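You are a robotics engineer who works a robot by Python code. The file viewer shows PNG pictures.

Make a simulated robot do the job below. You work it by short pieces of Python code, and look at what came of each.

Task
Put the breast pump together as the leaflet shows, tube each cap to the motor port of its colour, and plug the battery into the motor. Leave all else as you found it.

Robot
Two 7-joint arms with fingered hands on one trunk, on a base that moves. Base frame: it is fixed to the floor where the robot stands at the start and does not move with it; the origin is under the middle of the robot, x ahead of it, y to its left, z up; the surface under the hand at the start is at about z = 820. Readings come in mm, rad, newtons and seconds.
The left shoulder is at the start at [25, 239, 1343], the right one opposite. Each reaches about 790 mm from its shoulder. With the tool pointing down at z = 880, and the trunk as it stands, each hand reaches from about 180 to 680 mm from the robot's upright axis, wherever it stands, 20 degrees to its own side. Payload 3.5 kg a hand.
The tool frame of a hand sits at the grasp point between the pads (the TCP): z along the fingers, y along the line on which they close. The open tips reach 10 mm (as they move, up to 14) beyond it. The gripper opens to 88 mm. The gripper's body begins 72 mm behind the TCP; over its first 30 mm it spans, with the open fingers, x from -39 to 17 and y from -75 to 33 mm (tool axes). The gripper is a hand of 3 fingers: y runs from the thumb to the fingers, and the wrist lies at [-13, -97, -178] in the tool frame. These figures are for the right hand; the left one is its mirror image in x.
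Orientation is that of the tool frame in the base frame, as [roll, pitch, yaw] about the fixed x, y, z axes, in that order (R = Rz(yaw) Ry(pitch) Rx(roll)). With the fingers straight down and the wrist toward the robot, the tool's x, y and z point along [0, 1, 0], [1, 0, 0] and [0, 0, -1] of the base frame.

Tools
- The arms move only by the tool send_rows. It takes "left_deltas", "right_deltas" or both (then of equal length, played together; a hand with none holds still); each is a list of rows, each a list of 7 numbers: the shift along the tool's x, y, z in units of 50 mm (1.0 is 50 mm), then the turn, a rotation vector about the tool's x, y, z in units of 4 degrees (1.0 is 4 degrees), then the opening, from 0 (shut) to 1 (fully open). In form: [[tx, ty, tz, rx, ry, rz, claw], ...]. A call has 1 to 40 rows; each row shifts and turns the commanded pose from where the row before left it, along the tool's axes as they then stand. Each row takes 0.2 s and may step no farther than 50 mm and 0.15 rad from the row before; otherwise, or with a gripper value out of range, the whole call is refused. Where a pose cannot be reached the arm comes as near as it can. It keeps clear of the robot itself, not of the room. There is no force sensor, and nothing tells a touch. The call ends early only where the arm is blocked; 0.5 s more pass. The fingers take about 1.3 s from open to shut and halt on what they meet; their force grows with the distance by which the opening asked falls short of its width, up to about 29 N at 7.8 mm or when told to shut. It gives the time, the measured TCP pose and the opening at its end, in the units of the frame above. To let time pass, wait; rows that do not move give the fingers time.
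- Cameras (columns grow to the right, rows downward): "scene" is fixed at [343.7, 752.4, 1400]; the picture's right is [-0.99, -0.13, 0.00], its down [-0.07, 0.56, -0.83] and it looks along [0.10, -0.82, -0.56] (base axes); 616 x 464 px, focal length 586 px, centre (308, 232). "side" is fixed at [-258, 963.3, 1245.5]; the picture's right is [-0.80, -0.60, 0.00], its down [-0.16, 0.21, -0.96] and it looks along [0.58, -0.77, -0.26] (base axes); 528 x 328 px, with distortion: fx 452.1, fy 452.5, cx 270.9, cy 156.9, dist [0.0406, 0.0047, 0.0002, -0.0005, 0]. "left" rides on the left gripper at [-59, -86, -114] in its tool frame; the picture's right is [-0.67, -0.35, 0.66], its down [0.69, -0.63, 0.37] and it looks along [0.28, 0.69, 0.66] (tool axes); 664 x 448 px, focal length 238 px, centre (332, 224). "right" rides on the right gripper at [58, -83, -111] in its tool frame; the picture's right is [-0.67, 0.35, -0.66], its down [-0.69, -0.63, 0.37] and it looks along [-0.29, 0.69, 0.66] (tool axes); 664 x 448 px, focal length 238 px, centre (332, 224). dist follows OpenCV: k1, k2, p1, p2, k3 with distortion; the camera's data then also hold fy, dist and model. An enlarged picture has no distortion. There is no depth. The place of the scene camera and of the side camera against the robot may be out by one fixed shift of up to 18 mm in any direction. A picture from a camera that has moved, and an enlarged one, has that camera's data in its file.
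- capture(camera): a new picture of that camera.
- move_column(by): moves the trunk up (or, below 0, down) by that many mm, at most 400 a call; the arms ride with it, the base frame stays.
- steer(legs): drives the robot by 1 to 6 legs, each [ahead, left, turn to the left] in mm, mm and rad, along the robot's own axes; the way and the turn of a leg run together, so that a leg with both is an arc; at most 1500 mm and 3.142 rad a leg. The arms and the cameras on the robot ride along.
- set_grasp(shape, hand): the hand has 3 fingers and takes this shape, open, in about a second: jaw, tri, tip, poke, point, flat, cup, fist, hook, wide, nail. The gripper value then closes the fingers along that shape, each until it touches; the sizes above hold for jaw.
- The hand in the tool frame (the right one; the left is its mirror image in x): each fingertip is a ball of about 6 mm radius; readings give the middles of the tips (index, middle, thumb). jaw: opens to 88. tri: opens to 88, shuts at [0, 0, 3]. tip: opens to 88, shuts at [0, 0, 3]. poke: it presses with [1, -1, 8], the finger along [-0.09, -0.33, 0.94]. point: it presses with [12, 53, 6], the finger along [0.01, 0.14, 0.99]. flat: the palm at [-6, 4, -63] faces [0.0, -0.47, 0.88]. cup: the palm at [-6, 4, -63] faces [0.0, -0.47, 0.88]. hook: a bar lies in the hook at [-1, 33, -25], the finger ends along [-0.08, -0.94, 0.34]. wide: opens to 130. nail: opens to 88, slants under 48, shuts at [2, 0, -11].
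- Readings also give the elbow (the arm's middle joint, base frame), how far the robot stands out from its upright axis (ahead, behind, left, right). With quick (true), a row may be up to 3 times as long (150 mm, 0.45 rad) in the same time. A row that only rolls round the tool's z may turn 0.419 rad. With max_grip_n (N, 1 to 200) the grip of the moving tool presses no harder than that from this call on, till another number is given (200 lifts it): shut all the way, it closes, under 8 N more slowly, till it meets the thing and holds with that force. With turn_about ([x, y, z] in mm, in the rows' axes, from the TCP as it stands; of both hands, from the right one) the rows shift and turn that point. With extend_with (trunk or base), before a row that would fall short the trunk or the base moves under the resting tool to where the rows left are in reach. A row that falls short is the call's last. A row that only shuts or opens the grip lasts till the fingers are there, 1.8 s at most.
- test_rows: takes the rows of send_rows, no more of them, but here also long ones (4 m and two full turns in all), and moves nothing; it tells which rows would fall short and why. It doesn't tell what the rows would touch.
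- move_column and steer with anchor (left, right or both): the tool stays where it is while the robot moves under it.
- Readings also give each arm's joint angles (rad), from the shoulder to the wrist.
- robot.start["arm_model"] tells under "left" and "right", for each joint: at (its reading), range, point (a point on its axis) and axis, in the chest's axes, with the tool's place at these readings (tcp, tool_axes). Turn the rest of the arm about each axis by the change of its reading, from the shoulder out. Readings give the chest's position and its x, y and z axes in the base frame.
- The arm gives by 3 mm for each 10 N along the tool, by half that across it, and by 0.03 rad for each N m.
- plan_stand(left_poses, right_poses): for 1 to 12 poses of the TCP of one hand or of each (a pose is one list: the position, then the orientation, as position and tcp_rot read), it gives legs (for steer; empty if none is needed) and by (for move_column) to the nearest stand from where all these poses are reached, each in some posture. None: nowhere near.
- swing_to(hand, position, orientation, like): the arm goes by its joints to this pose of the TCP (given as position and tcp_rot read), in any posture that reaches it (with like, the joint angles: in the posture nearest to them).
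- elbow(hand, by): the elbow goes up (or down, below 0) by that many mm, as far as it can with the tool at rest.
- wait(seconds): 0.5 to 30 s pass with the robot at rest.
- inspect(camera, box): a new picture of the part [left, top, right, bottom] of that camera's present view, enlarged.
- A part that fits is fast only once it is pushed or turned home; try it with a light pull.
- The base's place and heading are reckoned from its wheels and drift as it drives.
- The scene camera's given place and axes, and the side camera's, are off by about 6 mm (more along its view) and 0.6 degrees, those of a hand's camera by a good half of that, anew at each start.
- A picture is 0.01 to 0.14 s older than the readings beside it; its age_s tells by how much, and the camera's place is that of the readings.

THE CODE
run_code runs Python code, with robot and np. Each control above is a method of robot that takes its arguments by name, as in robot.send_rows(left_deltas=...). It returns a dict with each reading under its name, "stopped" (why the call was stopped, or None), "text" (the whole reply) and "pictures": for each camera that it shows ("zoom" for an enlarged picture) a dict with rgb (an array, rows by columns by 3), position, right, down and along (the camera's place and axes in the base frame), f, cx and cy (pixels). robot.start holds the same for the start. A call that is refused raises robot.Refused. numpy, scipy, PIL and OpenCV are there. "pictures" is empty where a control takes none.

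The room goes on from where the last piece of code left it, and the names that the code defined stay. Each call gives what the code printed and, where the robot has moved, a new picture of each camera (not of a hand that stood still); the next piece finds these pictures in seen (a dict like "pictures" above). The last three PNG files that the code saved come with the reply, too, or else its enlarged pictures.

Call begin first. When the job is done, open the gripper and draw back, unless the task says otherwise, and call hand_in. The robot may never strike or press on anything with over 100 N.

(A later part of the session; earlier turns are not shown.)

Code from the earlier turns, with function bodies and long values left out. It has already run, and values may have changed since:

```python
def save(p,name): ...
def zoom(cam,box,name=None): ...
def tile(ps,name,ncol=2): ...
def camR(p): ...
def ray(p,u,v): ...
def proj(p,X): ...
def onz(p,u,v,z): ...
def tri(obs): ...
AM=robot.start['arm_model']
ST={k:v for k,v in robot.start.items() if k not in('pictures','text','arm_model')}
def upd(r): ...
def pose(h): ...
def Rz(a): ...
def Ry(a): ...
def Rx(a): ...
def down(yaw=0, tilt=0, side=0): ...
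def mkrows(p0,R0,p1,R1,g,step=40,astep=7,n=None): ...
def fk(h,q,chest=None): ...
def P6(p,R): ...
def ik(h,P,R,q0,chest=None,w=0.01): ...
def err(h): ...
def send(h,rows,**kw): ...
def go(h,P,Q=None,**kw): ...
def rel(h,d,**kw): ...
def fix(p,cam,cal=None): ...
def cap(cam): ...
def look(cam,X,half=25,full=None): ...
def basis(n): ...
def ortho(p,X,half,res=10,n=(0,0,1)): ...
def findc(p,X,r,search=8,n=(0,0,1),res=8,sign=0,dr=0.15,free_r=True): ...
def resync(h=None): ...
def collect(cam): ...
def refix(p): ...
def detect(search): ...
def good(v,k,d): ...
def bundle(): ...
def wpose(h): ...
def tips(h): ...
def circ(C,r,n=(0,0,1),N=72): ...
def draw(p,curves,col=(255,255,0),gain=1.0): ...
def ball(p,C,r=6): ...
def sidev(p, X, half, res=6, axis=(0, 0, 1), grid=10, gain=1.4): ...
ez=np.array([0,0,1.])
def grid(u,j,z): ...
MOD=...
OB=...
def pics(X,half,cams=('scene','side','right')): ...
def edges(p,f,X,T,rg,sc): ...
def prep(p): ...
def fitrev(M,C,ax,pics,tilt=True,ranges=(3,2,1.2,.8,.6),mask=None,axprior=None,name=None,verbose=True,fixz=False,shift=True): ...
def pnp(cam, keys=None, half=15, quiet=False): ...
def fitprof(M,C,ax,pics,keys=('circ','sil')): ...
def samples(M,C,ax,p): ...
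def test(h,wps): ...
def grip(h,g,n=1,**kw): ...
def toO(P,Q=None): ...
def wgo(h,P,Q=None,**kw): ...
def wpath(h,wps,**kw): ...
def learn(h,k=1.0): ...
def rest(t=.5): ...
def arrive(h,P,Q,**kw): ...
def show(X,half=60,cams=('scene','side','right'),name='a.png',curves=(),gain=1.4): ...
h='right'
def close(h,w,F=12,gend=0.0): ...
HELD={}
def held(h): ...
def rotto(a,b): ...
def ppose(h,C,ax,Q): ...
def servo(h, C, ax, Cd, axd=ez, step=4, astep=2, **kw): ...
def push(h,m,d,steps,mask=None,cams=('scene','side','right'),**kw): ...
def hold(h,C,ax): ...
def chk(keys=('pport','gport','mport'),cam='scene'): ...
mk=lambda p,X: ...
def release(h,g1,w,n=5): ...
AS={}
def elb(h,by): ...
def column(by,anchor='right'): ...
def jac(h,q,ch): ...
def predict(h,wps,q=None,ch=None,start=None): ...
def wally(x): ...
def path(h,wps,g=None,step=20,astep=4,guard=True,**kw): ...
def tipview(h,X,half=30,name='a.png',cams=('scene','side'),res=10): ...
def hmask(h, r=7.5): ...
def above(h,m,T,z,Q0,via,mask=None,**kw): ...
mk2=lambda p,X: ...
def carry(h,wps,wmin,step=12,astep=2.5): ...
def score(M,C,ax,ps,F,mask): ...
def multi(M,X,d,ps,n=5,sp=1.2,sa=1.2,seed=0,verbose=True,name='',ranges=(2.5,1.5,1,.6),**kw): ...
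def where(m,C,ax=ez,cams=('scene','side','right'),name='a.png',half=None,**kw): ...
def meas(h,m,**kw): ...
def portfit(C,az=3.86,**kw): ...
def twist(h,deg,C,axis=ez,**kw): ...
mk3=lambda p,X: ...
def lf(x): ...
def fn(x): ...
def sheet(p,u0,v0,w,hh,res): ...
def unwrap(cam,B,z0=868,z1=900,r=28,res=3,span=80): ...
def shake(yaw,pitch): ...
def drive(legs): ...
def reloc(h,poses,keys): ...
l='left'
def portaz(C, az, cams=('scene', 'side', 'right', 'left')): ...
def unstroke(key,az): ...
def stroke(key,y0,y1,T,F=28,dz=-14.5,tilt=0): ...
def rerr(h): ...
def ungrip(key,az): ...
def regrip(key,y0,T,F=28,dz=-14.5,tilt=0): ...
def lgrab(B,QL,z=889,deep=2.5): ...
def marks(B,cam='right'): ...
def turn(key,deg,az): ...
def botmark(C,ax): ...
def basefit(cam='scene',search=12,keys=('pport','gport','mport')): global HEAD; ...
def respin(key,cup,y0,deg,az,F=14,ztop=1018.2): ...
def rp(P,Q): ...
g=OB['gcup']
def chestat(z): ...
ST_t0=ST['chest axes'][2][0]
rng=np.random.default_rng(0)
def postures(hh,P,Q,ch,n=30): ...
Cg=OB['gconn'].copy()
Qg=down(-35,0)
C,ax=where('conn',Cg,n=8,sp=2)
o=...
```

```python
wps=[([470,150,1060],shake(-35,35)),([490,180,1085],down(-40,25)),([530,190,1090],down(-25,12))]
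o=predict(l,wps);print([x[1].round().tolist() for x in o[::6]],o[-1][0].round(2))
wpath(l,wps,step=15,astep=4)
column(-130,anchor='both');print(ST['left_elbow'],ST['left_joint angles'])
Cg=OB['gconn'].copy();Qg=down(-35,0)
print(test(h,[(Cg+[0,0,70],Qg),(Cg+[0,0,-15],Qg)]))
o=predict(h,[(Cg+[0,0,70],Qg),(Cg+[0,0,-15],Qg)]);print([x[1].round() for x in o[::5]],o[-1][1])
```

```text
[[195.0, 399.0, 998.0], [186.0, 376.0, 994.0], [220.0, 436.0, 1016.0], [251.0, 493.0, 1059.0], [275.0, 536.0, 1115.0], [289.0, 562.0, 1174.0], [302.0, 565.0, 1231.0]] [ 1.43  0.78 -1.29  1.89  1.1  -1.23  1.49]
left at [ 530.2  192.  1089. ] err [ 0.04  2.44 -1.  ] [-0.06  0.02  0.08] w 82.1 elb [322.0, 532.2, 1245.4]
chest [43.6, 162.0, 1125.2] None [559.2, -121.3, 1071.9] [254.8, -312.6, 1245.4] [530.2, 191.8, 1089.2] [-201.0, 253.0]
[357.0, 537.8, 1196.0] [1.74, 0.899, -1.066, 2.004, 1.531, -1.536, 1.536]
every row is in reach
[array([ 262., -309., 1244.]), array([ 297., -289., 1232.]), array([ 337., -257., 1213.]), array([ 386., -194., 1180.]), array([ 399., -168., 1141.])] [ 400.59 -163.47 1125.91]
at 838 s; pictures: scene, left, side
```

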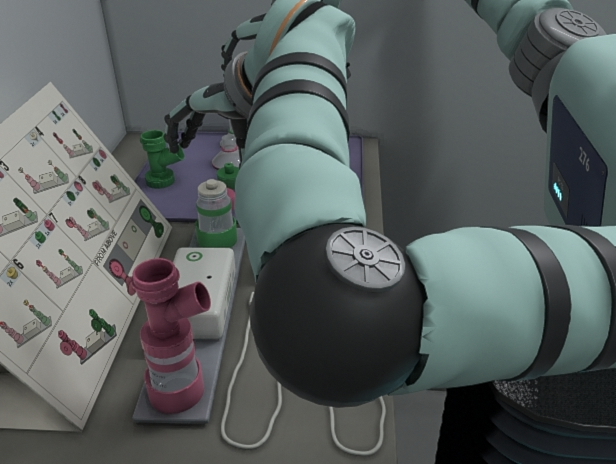

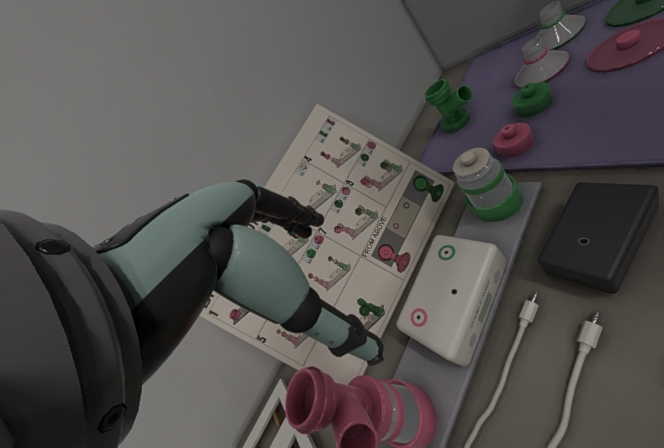

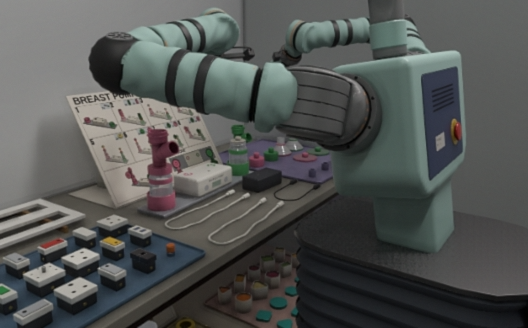

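```python
wgo(l,[490,200,1040],down(-25,12),step=15);elb(l,-90)
wpath(h,[([680,-170,1050],down(-30,5))],step=15)
arrive(h,Cg+[0,0,50],Qg,step=12,g=.72)
C,ax=where('conn',Cg,n=8,sp=2);a=portaz(C,-10,cams=('scene','side','right'));print(ST['left_elbow'],ST['chest position'])
```

```text
left at [ 491.2  199.7 1038.5] err [ 1.05  0.18 -1.5 ] [-0.1  -0.09  0.08] w 82.1 elb [349.0, 553.6, 1172.2]
elbow [363.7, 527.4, 1080.2] [1.363, 0.738, -0.763, 2.199, 1.463, -1.927, 1.648] (array([-0.25, -0.82, -0.5 ]), array([-0.27,  0.24, -0.2 ]))
right at [ 680.5 -171.4 1048.7] err [-0.05 -1.12 -1.3 ] [0.3  0.07 0.04] w 62.4 elb [323.2, -267.7, 1224.9]
right arrived [ 774.01 -205.03  974.5 ] off [2.1  0.66 0.1 ] [ 0.02  0.03 -0.06] elb [393.7, -173.1, 1160.8]
conn score 262/559 C [ 771.93 -205.73  924.18] ax [ 0.01  0.   89.99]
port az 3.0 score 0.21 median 0.05
[362.5, 530.4, 1082.4] [44.4, 162.6, 1125.6]
at 848 s; pictures: scene, right, left, side, a.png, b.png
```

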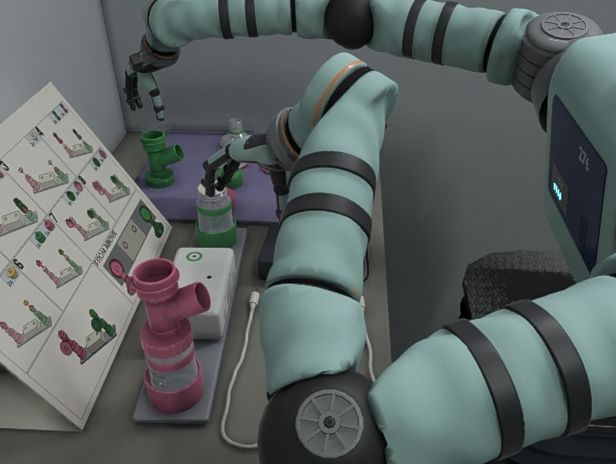

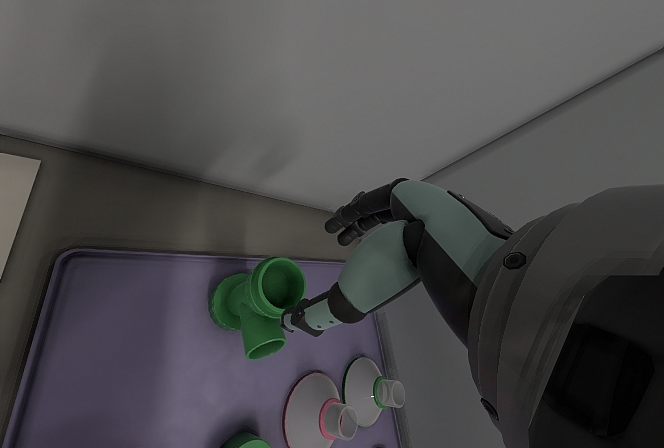

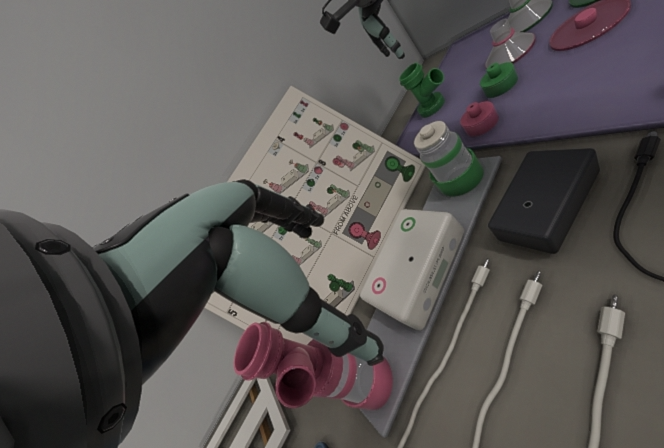

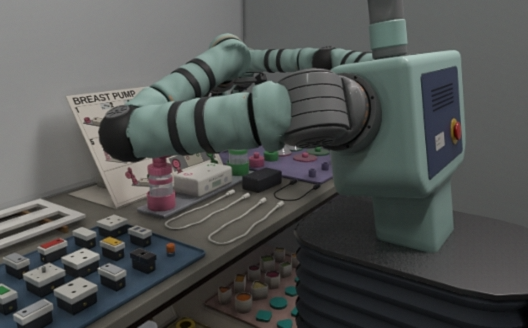

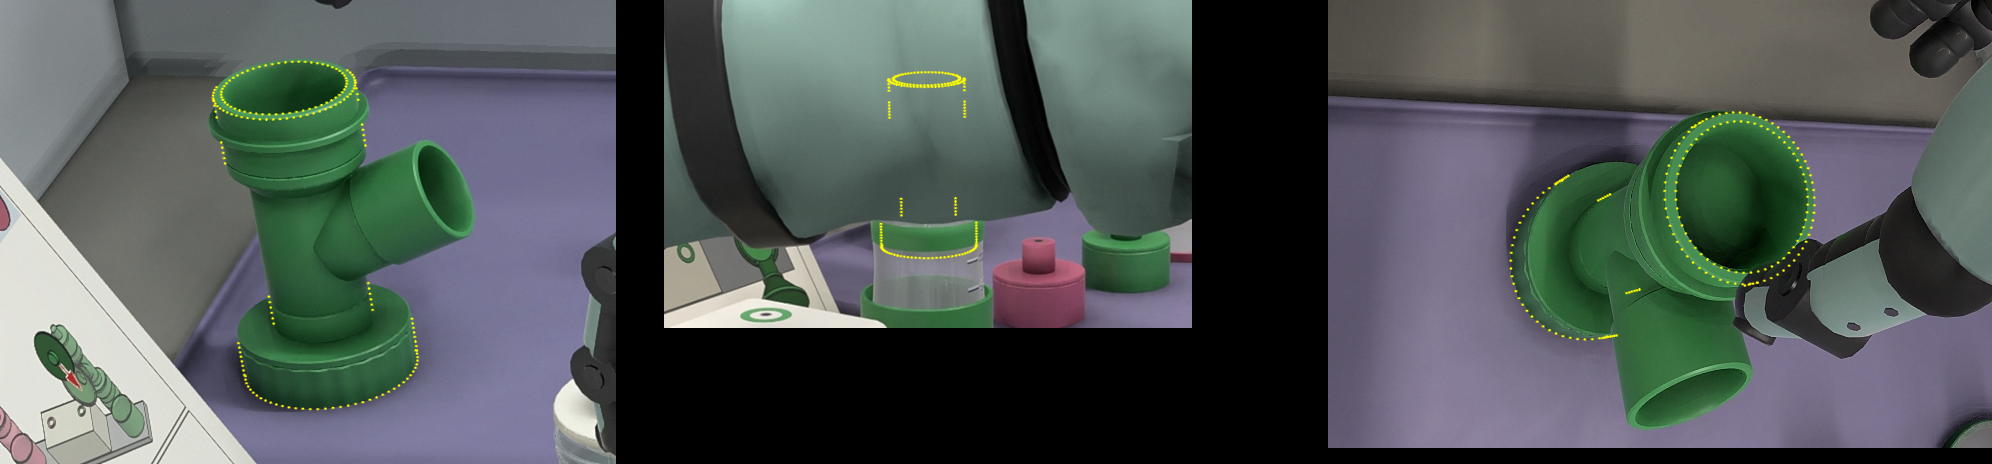

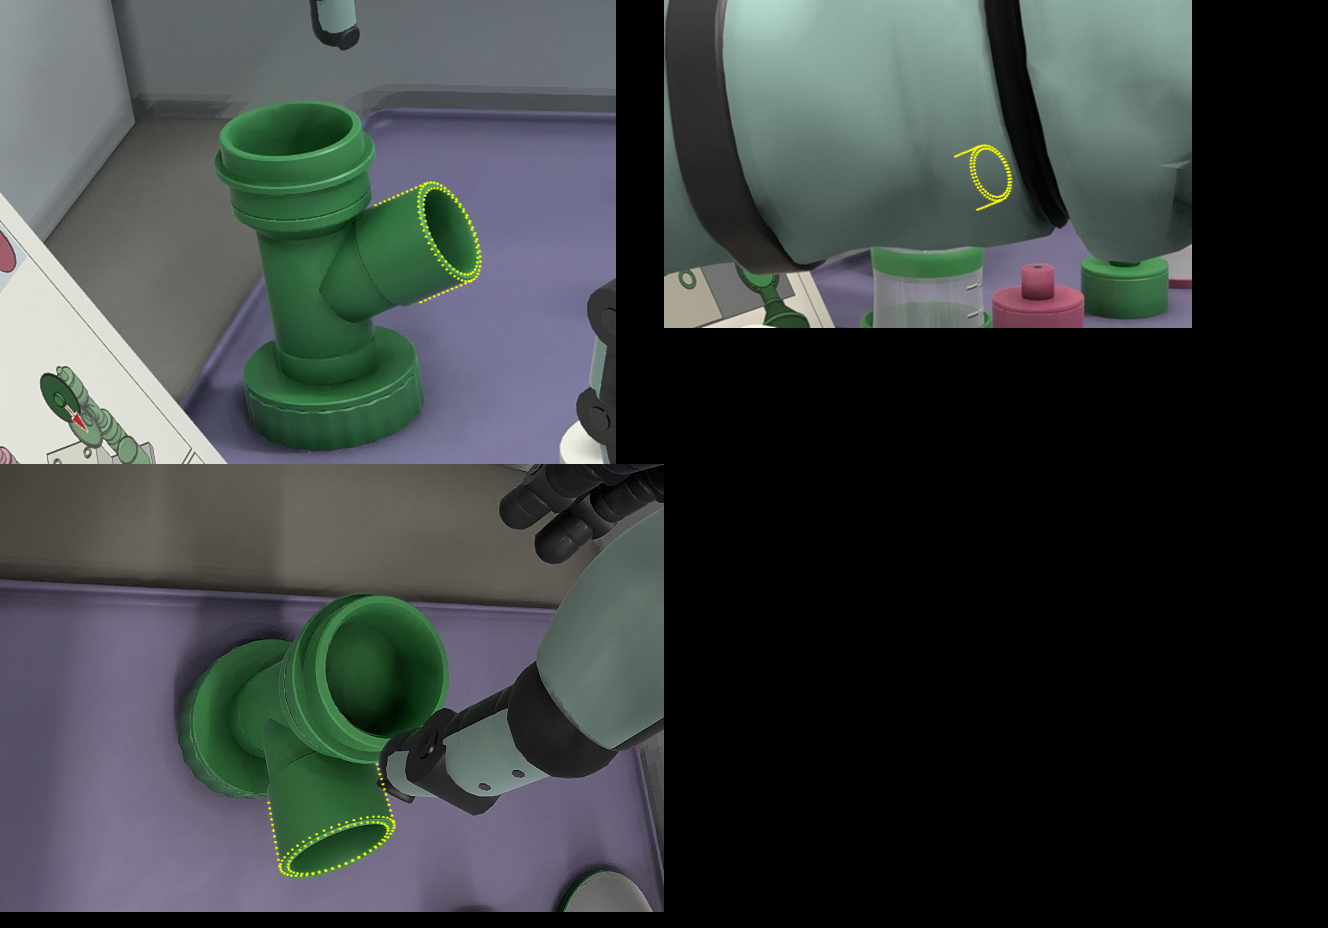

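```python
Pg=C+[0,0,-15]+Qg[:,0]*1.3-Qg[:,1]*1.0
arrive(h,Pg+[0,0,28],Qg,step=8);wgo(h,Pg,Qg,step=5);rest();print(wpose(h)[0]-Pg)
close(h,45,22);rest();hold(h,C,ez)
rel(h,[0,0,10],step=3,quiet=True);rel(h,[0,0,50],step=8);rest()
C,ax=meas(h,'conn',mask=hmask(h),n=10,sp=2,cams=('scene','right','left'));print(HELD[h])
```

```text
right arrived [ 772.71 -204.23  937.4 ] off [ 0.86 -0.14  0.22] [ 0.02  0.03 -0.06] elb [393.2, -175.0, 1143.2]
right at [ 773.1 -203.   908.8] err [ 0.7   0.35 -0.79] [ 0.08  0.11 -0.24] w 64.1 elb [396.0, -172.6, 1124.7]
[ 0.36  0.76 -0.08]
right closed 35.4 [[4.3, 26.1, 3.1], [-8.7, 26.0, 3.6], [0.1, -24.2, 1.8]]
right at [ 772.6 -202.8  969.5] err [ 0.2   0.55 -0.09] [ 0.04  0.06 -0.06] w 35.3 elb [394.8, -180.4, 1161.2]
conn score 253/390 C [ 772.41 -207.22  984.77] ax [ 0.71 -1.17 88.63]
(array([ -3.15,   3.31, -15.07]), array([-0.01,  0.02, -1.  ]))
at 860 s; pictures: scene, right, side, a.png
```

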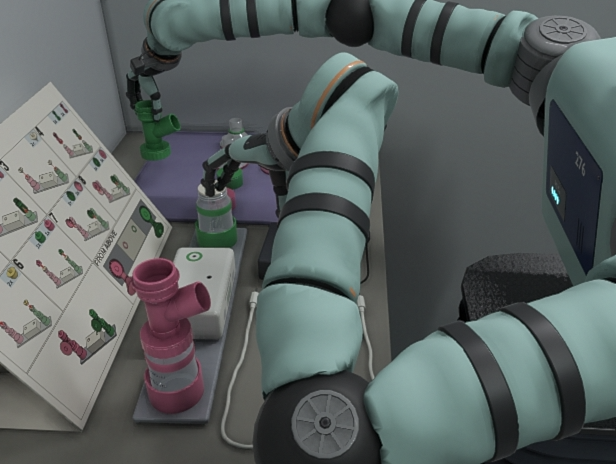

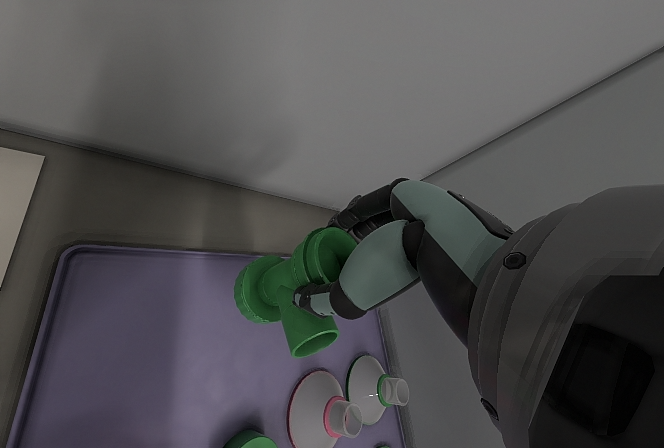

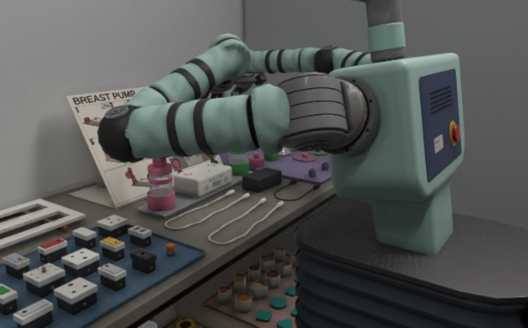

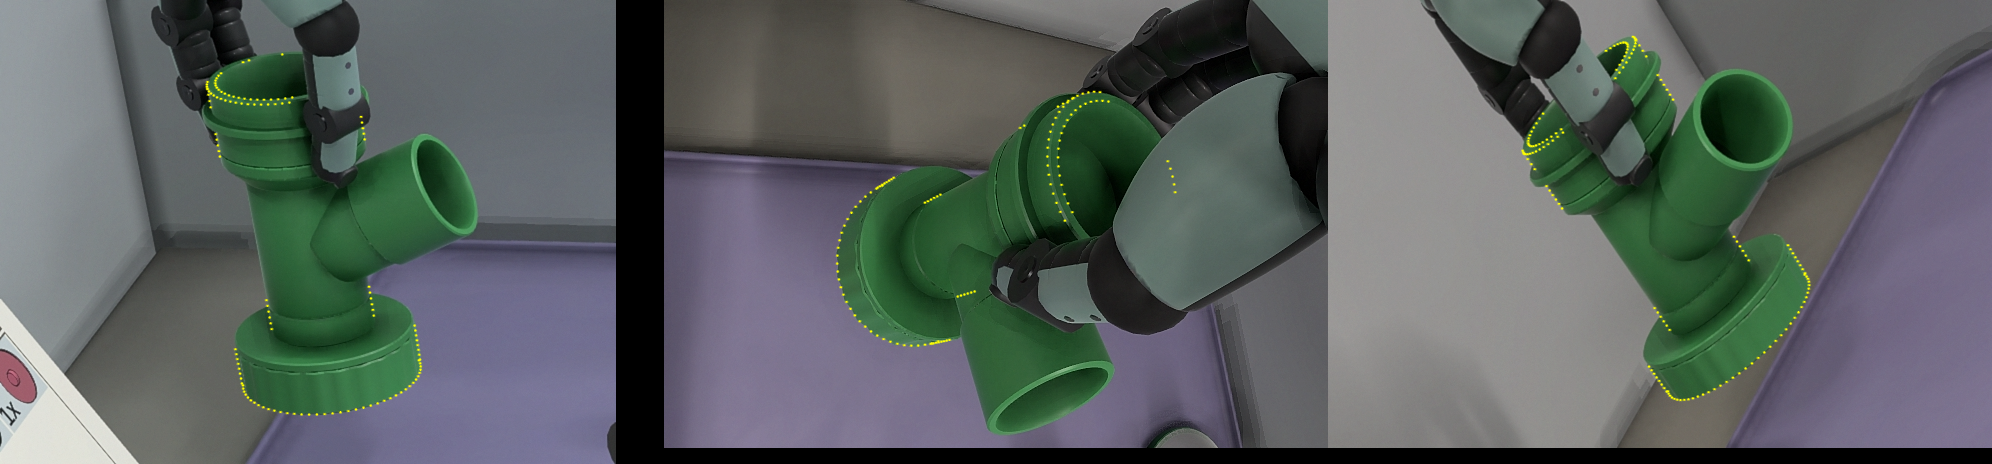

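```python
carry(h,[([740,-195,1040],down(-30,0)),([650,-110,1070],down(0,0))],30,step=14)
column(130,anchor='both')
wgo(l,[440,230,980],down(-30,25),step=15);elb(l,-80)
basefit()
X,a=where('valve',np.r_[OB['gcup'][:2],932]+[0,0,MOD['valve']['prof'][0][0]*0],cams=('scene','side','right','left'),n=10,sp=2.5,tilt=False,name='b.png')
print(MOD['valve'],MOD['bot'])
Bg,a=where('bot',np.r_[OB['gcup'][:2],929.1],cams=('scene','side','right','left'),n=10,sp=2.5,tilt=False)
```

```text
right at [ 738.8 -195.3 1038.4] err [-1.74 -1.   -2.01] [-0.02 -0.05  0.04] w 34.7 elb [362.2, -221.1, 1204.4]
right at [ 648.8 -109.  1069.9] err [-1.64  0.4  -0.51] [ 0.35 -0.06 -0.29] w 33.8 elb [310.2, -282.9, 1220.6]
chest [8.4, 159.0, 1252.2] None [649.0, -109.1, 1068.1] [304.3, -260.3, 1310.2] [491.3, 197.8, 1037.9] [-331.0, 123.0]
left at [438.5 230.8 980.7] err [-1.61  1.34  0.7 ] [0.26 0.1  0.21] w 82.1 elb [199.6, 587.2, 1072.7]
elbow [138.7, 533.7, 1002.2] [0.318, 0.517, -0.653, 2.215, 0.508, -1.215, 0.817] (array([-1.81,  0.94,  1.1 ]), array([0.26, 0.23, 0.1 ]))
lost pport
base turn 2.04 shift [-5.03  2.96] res 0.01 pcup [571.54 306.04 866.49] gcup [604.33 -12.07 866.81]
valve score 311/701 C [604.31 -14.1  931.95] ax [ 0.  0. 90.]
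{'prof': [(-29, 2), (-8.1, 6.5), (-8, 15), (-2.3, 17.6), (-2.2, 21.6), (-0.3, 21.6), (0, 8.7), (9.5, 8.2)], 'circ': [(0.1, 21.9), (-1.9, 22.2), (0.2, 8.85), (-8.6, 16.2), (9.8, 7.7)], 'sil': [(-27, 2.9, -15, 6.3)]} {'prof': [(-97.5, 24.5), (-94, 27.5), (-25, 27.5), (-16, 21.9), (-0.5, 21.9)], 'circ': [(-96.8, 26.6), (-34.1, 27.9), (-24.8, 28.1), (0, 22.4)], 'sil': [(-93, 27.9, -36, 27.9), (-15, 22.6, -1, 22.6)]}
bot score 263/1104 C [603.81 -12.78 930.01] ax [ 0.  0. 90.]
at 871 s; pictures: scene, right, left, side, b.png, a.png
```

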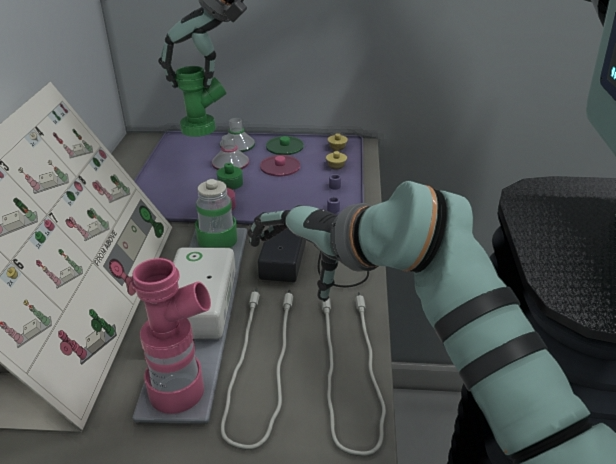

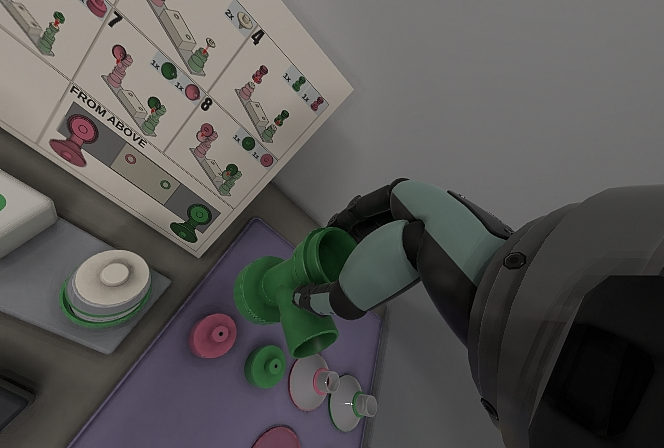

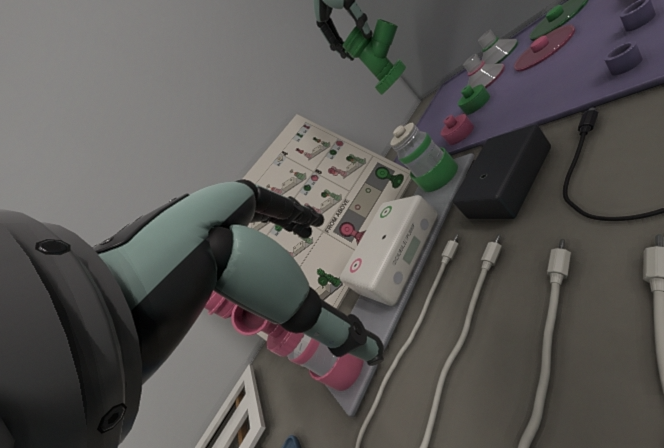

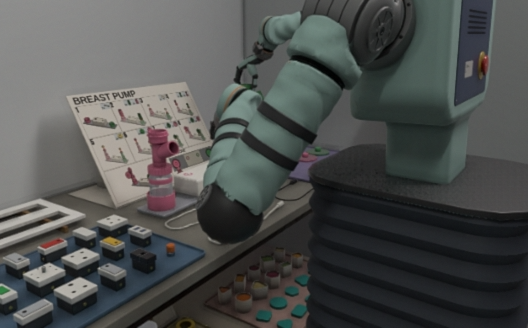

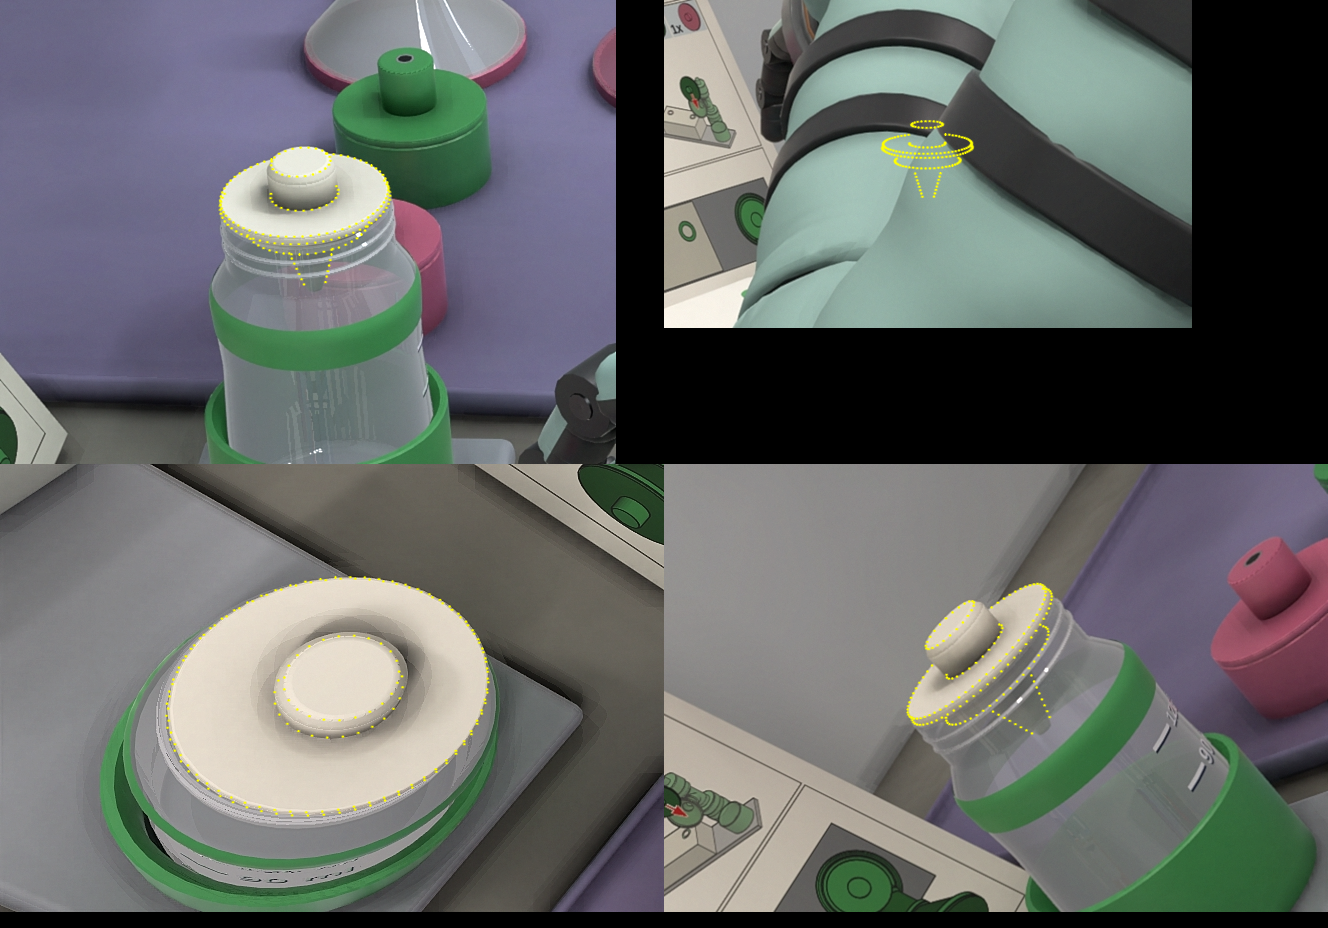

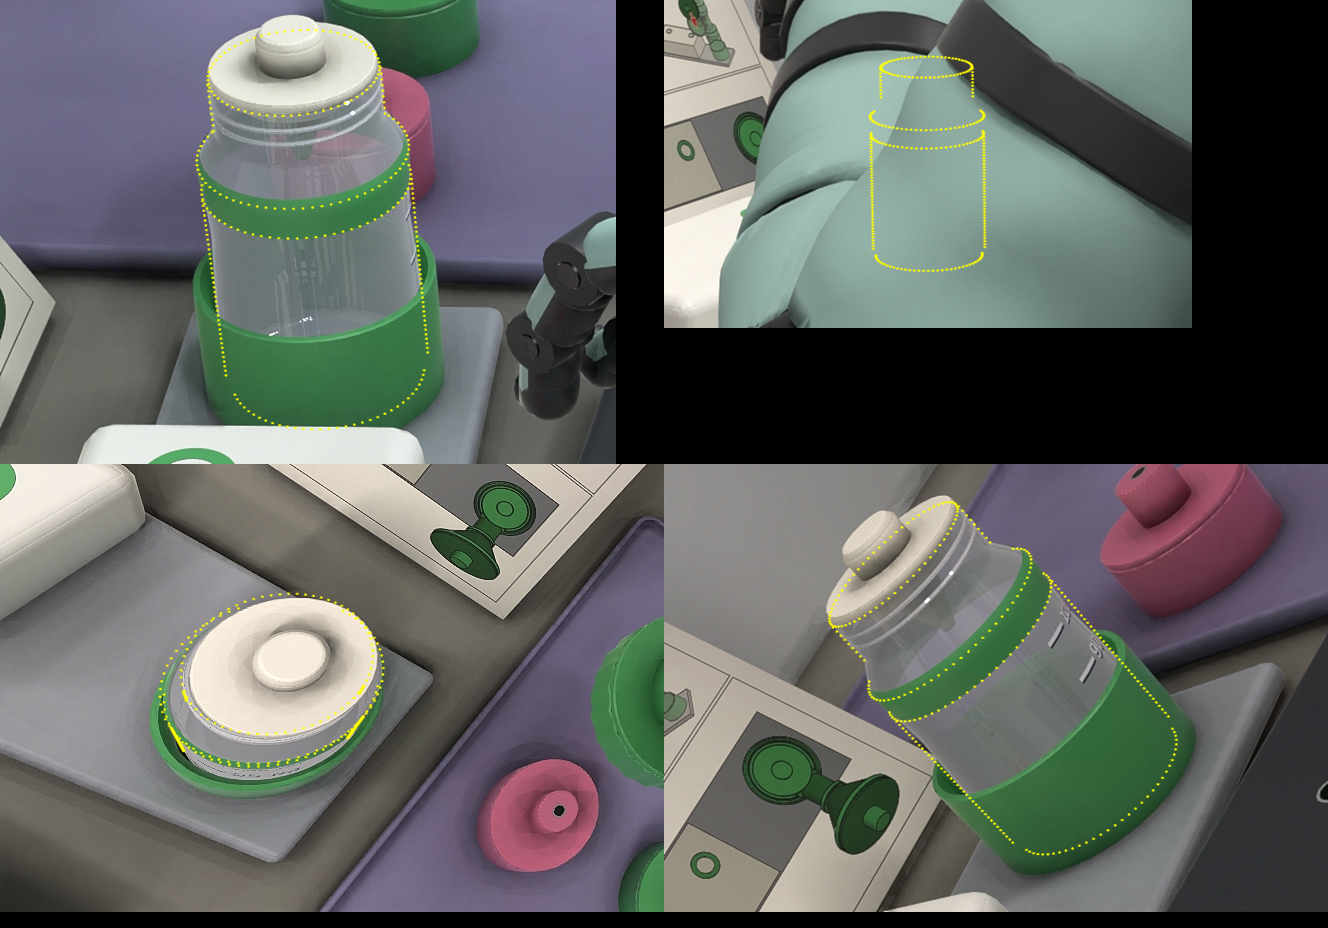

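```python
T=np.array([604.2,-13.7,0]);c3=('scene','right','left')
C,ax=meas(h,'conn',mask=hmask(h),n=10,sp=2,cams=c3)
C,ax=above(h,'conn',T,1052,down(35,0),None,mask=hmask(h),n=10,sp=2,cams=c3)
servo(h,C,ax,T+[0,0,1040]);C,ax=meas(h,'conn',mask=hmask(h),n=8,sp=1.5,cams=c3)
servo(h,C,ax,T+[0,0,1035]);C,ax=meas(h,'conn',mask=hmask(h),n=8,sp=1.5,cams=c3);print(C-ax*101)
```

```text
conn score 234/341 C [ 650.77 -111.68 1084.82] ax [ 1.65 -0.55 88.26]
right at [ 602.1  -12.8 1060.4] err [ 0.18  0.27 -1.1 ] [-0.45  0.09  0.24] w 33.8 elb [305.6, -264.2, 1291.8]
right at [ 601.2  -13.4 1037.1] err [-0.72 -0.33  0.6 ] [-0.26  0.22  0.19] w 33.7 elb [309.3, -260.2, 1280.6]
conn score 227/329 C [ 604.48  -14.42 1053.81] ax [ 0.36  0.27 89.55]
conn score 241/379 C [ 604.55  -13.72 1039.68] ax [ 0.04  0.05 89.94]
conn score 219/365 C [ 604.43  -13.65 1034.52] ax [ 0.12  0.06 89.86]
[604.22 -13.76 933.52]
at 878 s; pictures: scene, right, side, a.png
```

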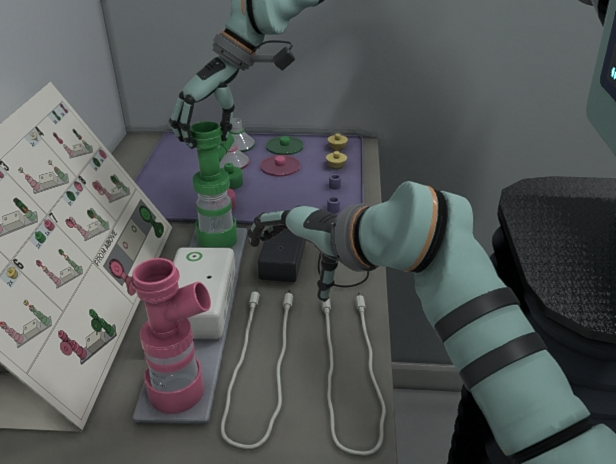

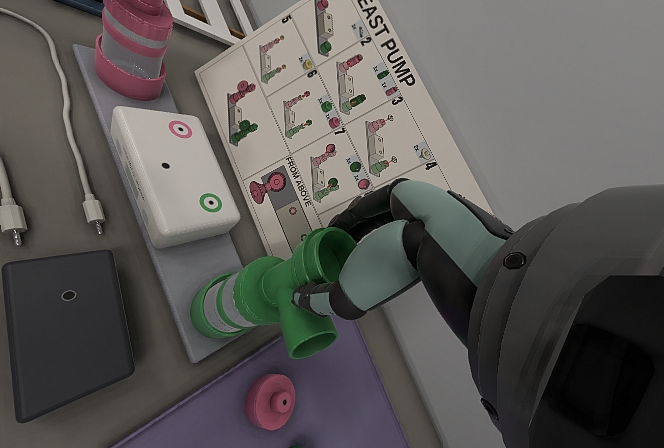

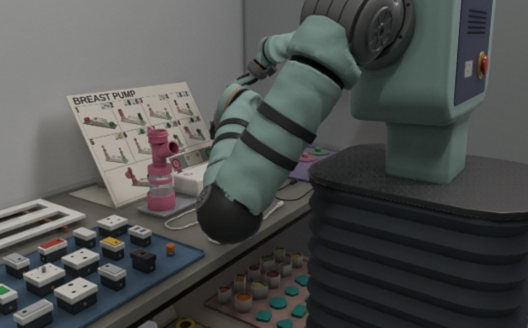

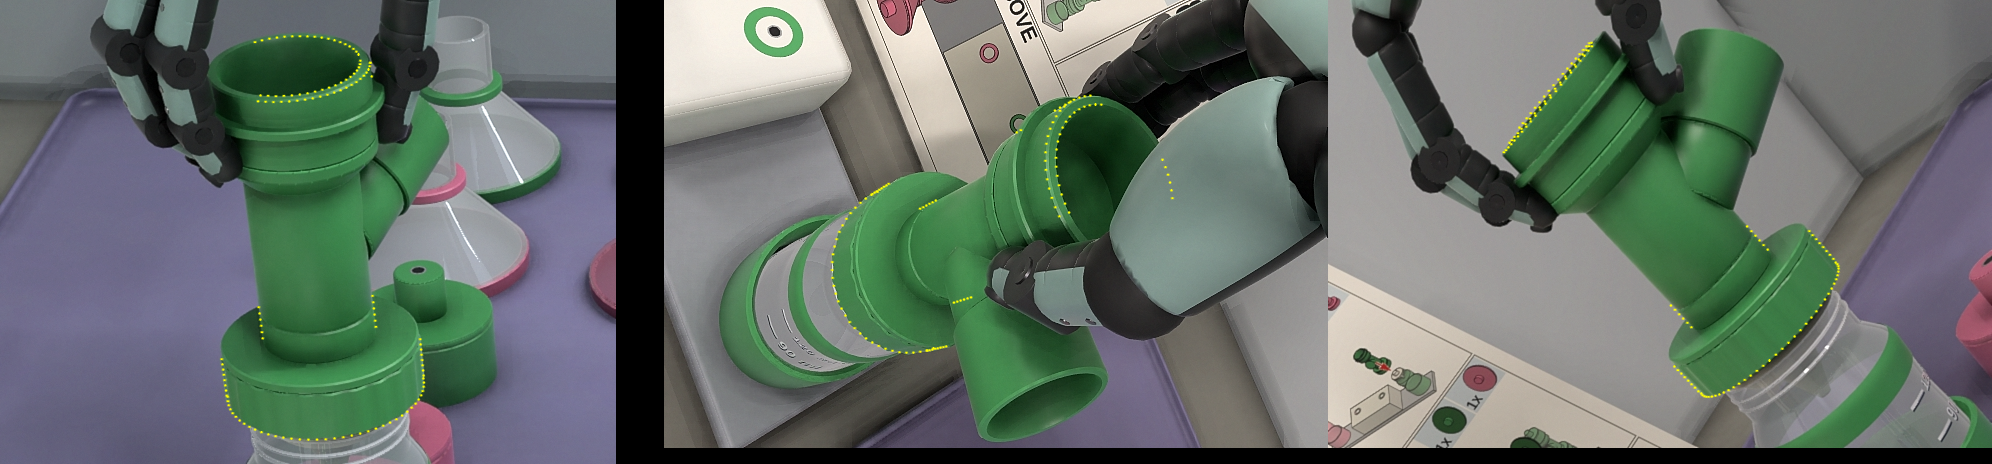

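```python
learn(h)
C,ax=push(h,'conn',[0,0,-1],[4,4,2.5,2],mask=hmask(h),cams=c3,n=6,sp=1.5)
```

```text
step 4 C [ 604.25  -13.69 1030.5 ] ax [ 0.07  0.1  89.88] lag -0.7 w 34.0
  step 4 C [ 604.56  -14.5  1027.18] ax [ 0.32 -0.03 89.68] lag 1.1 w 34.1
  step 2.5 C [ 605.11  -15.05 1024.5 ] ax [ 0.27 -0.4  89.52] lag -0.9 w 34.1
  step 2 C [ 604.15  -14.25 1024.51] ax [ 0.1  -0.27 89.71] lag 1.9 w 34.1
at 883 s; pictures: scene, right, side, a.png
```

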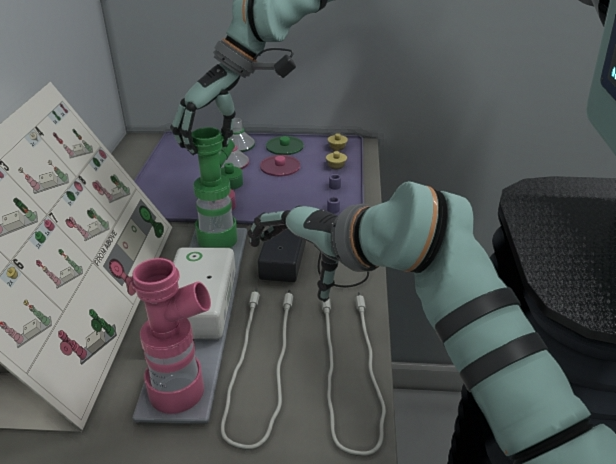

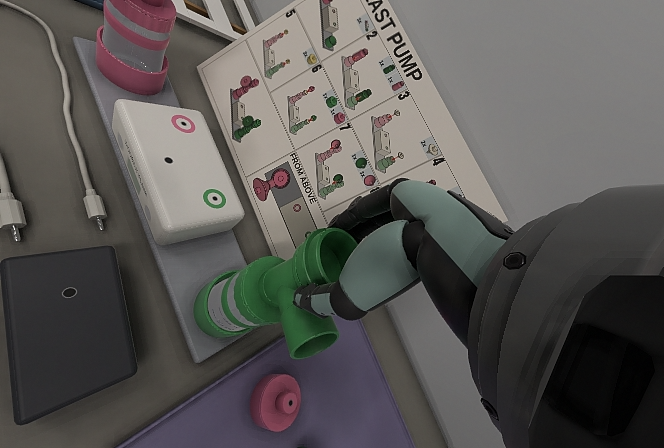

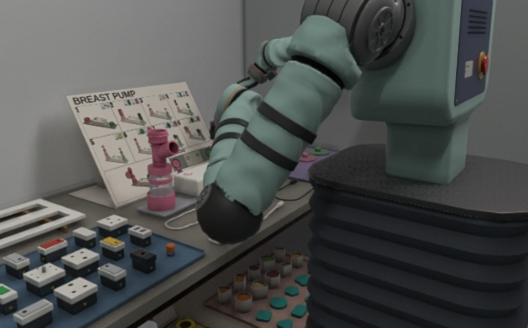

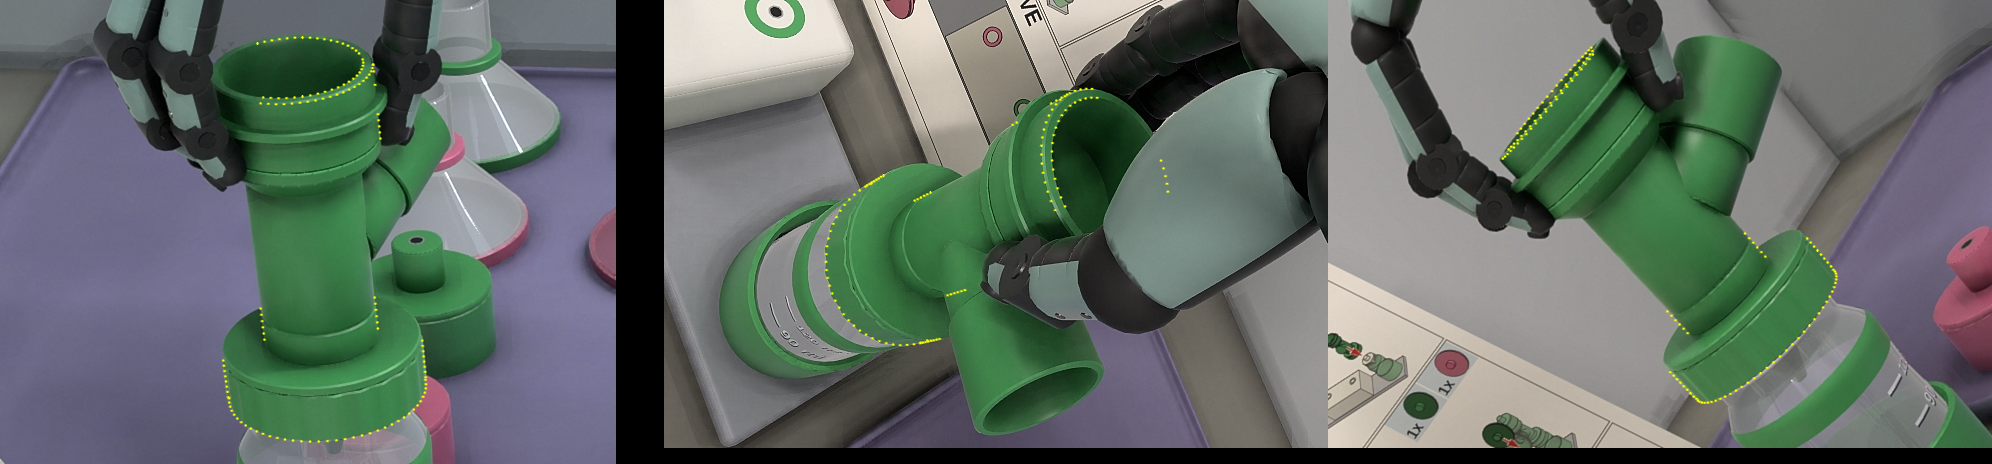

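```python
AS['gconn']=C.copy();az=portaz(C,60,cams=c3)
m0=unwrap('left',C,865,918)
rel(h,[0,0,-2],quiet=True);twist(h,-70,C,astep=2.5)
C,ax=meas(h,'conn',mask=hmask(h),n=8,sp=1.8,cams=c3);az=portaz(C,az-80,cams=c3);print(rerr(h),err(h),ST['right_elbow'],ST['right_joint angles'])
m1=unwrap('left',C,865,918);tile([m0,m1],'a.png',1)
```

```text
port az 70.0 score 0.37 median 0.10
conn score 247/388 C [ 605.44  -11.14 1023.79] ax [-0.03  0.42 89.58]
port az 1.0 score 0.29 median 0.11
[0.04 0.09 0.33] (array([-2.72, -0.19,  2.81]), array([-0.55,  0.22,  0.46])) [355.9, -183.0, 1263.7] [1.44, 0.805, -1.515, 1.539, 1.405, -1.7, 2.339]
at 890 s; pictures: scene, right, side, b.png, a.png
```

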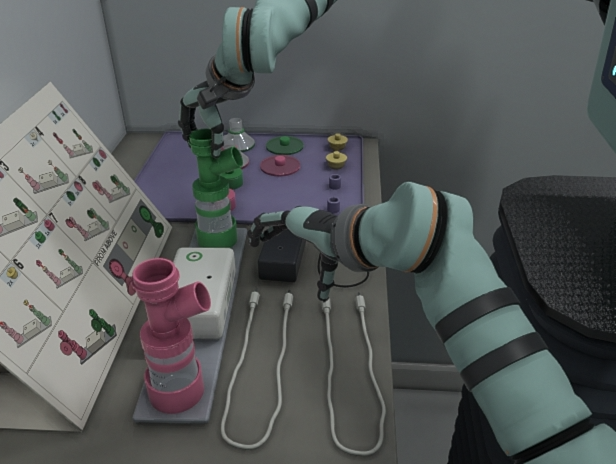

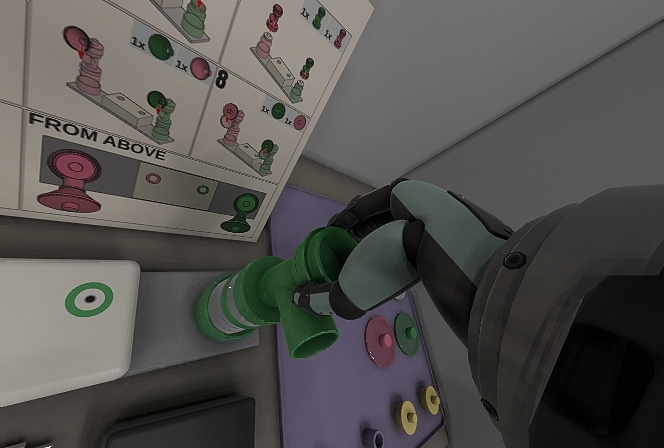

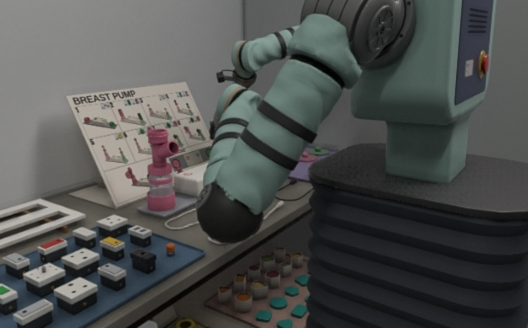

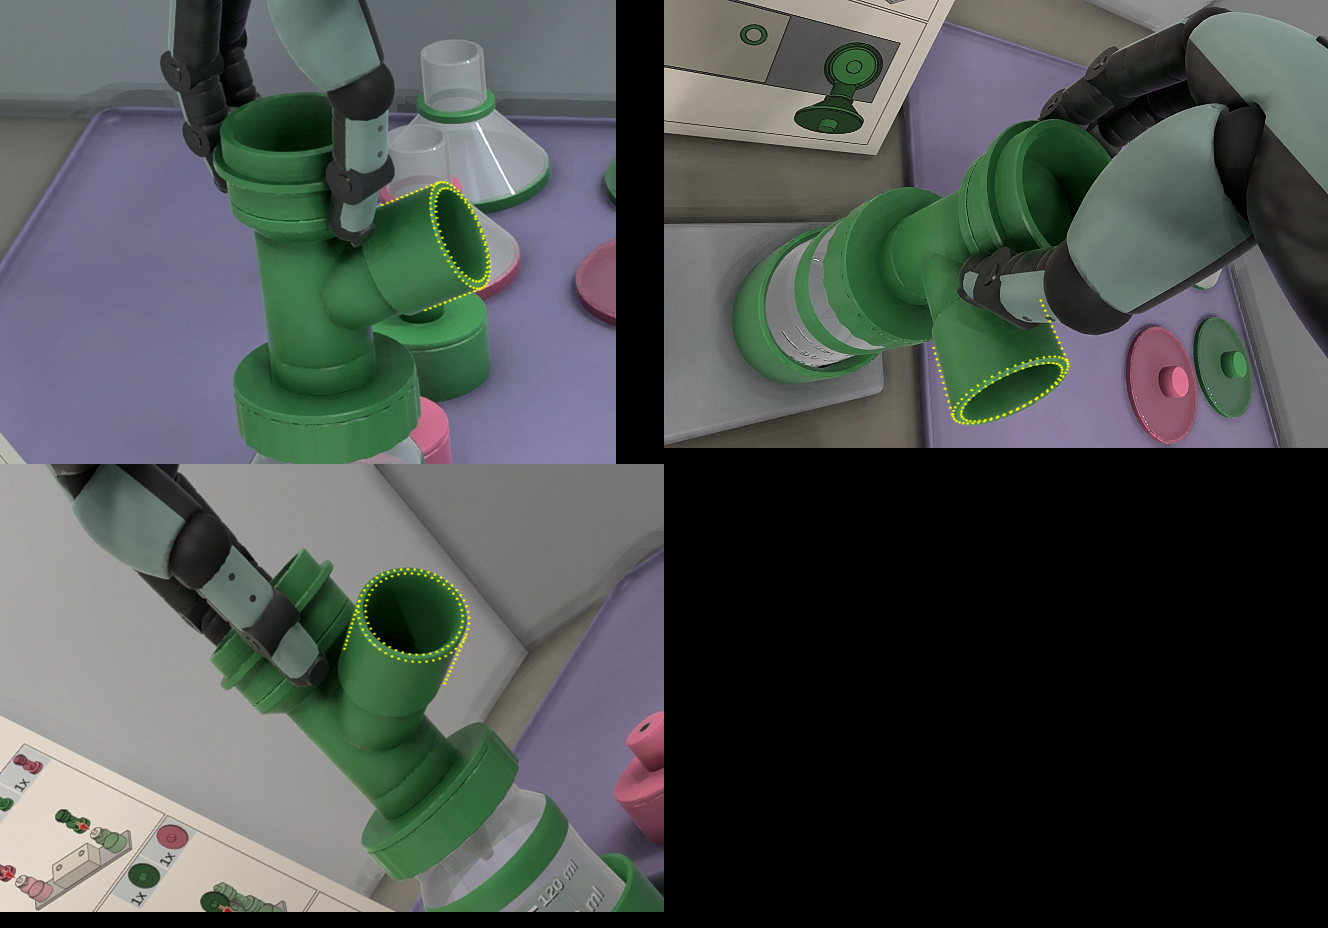

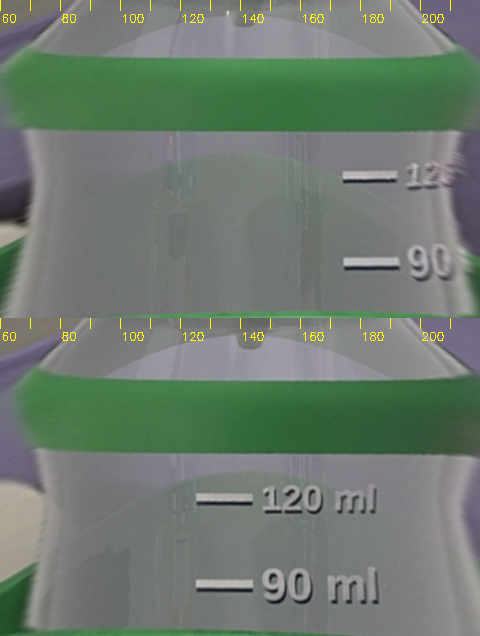

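```python
rel(h,[0,0,2.5],quiet=True);rest()
release(h,.70,42,5);rel(h,[0,0,30],step=5,quiet=True);rel(h,[0,0,30],step=10,quiet=True);rest()
AS['gconn'],ax=where('conn',C,cams=c3,n=12,sp=2.2);az=portaz(AS['gconn'],-10,cams=c3);REL=20
HSR=np.array([[0,0,1],[0,-1,0],[1,0,0.]])
def shakeR(yaw,pitch): return Rz(yaw)@Ry(pitch)@HSR
QR=shakeR(28,25);B=AS['gconn'].copy();PR=np.r_[B[:2],890]
wps=[([540,-80,1075],down(20,20)),([490,-90,1020],shakeR(35,40)),(PR-QR[:,2]*110+[0,0,25],QR),(PR-QR[:,2]*60,QR),(PR,QR)]
o=predict(h,wps);print([x[1].round().tolist() for x in o[::6]],o[-1][0].round(2),o[-1][1]);print(test(h,wps))
```

```text
right open 59.6
conn score 396/559 C [ 605.31  -11.85 1023.73] ax [ 0.01  0.07 89.93]
port az -1.0 score 0.29 median 0.10
[[345.0, -200.0, 1294.0], [303.0, -265.0, 1292.0], [248.0, -316.0, 1296.0], [207.0, -340.0, 1296.0], [197.0, -347.0, 1271.0], [192.0, -348.0, 1245.0], [190.0, -346.0, 1214.0], [191.0, -326.0, 1152.0], [209.0, -274.0, 1085.0], [251.0, -213.0, 1068.0]] [ 0.67  0.67 -1.17  1.5  -0.08 -1.32  3.47] [ 251.49 -213.21 1067.65]
every row is in reach
at 897 s; pictures: scene, right, side, a.png, b.png
```

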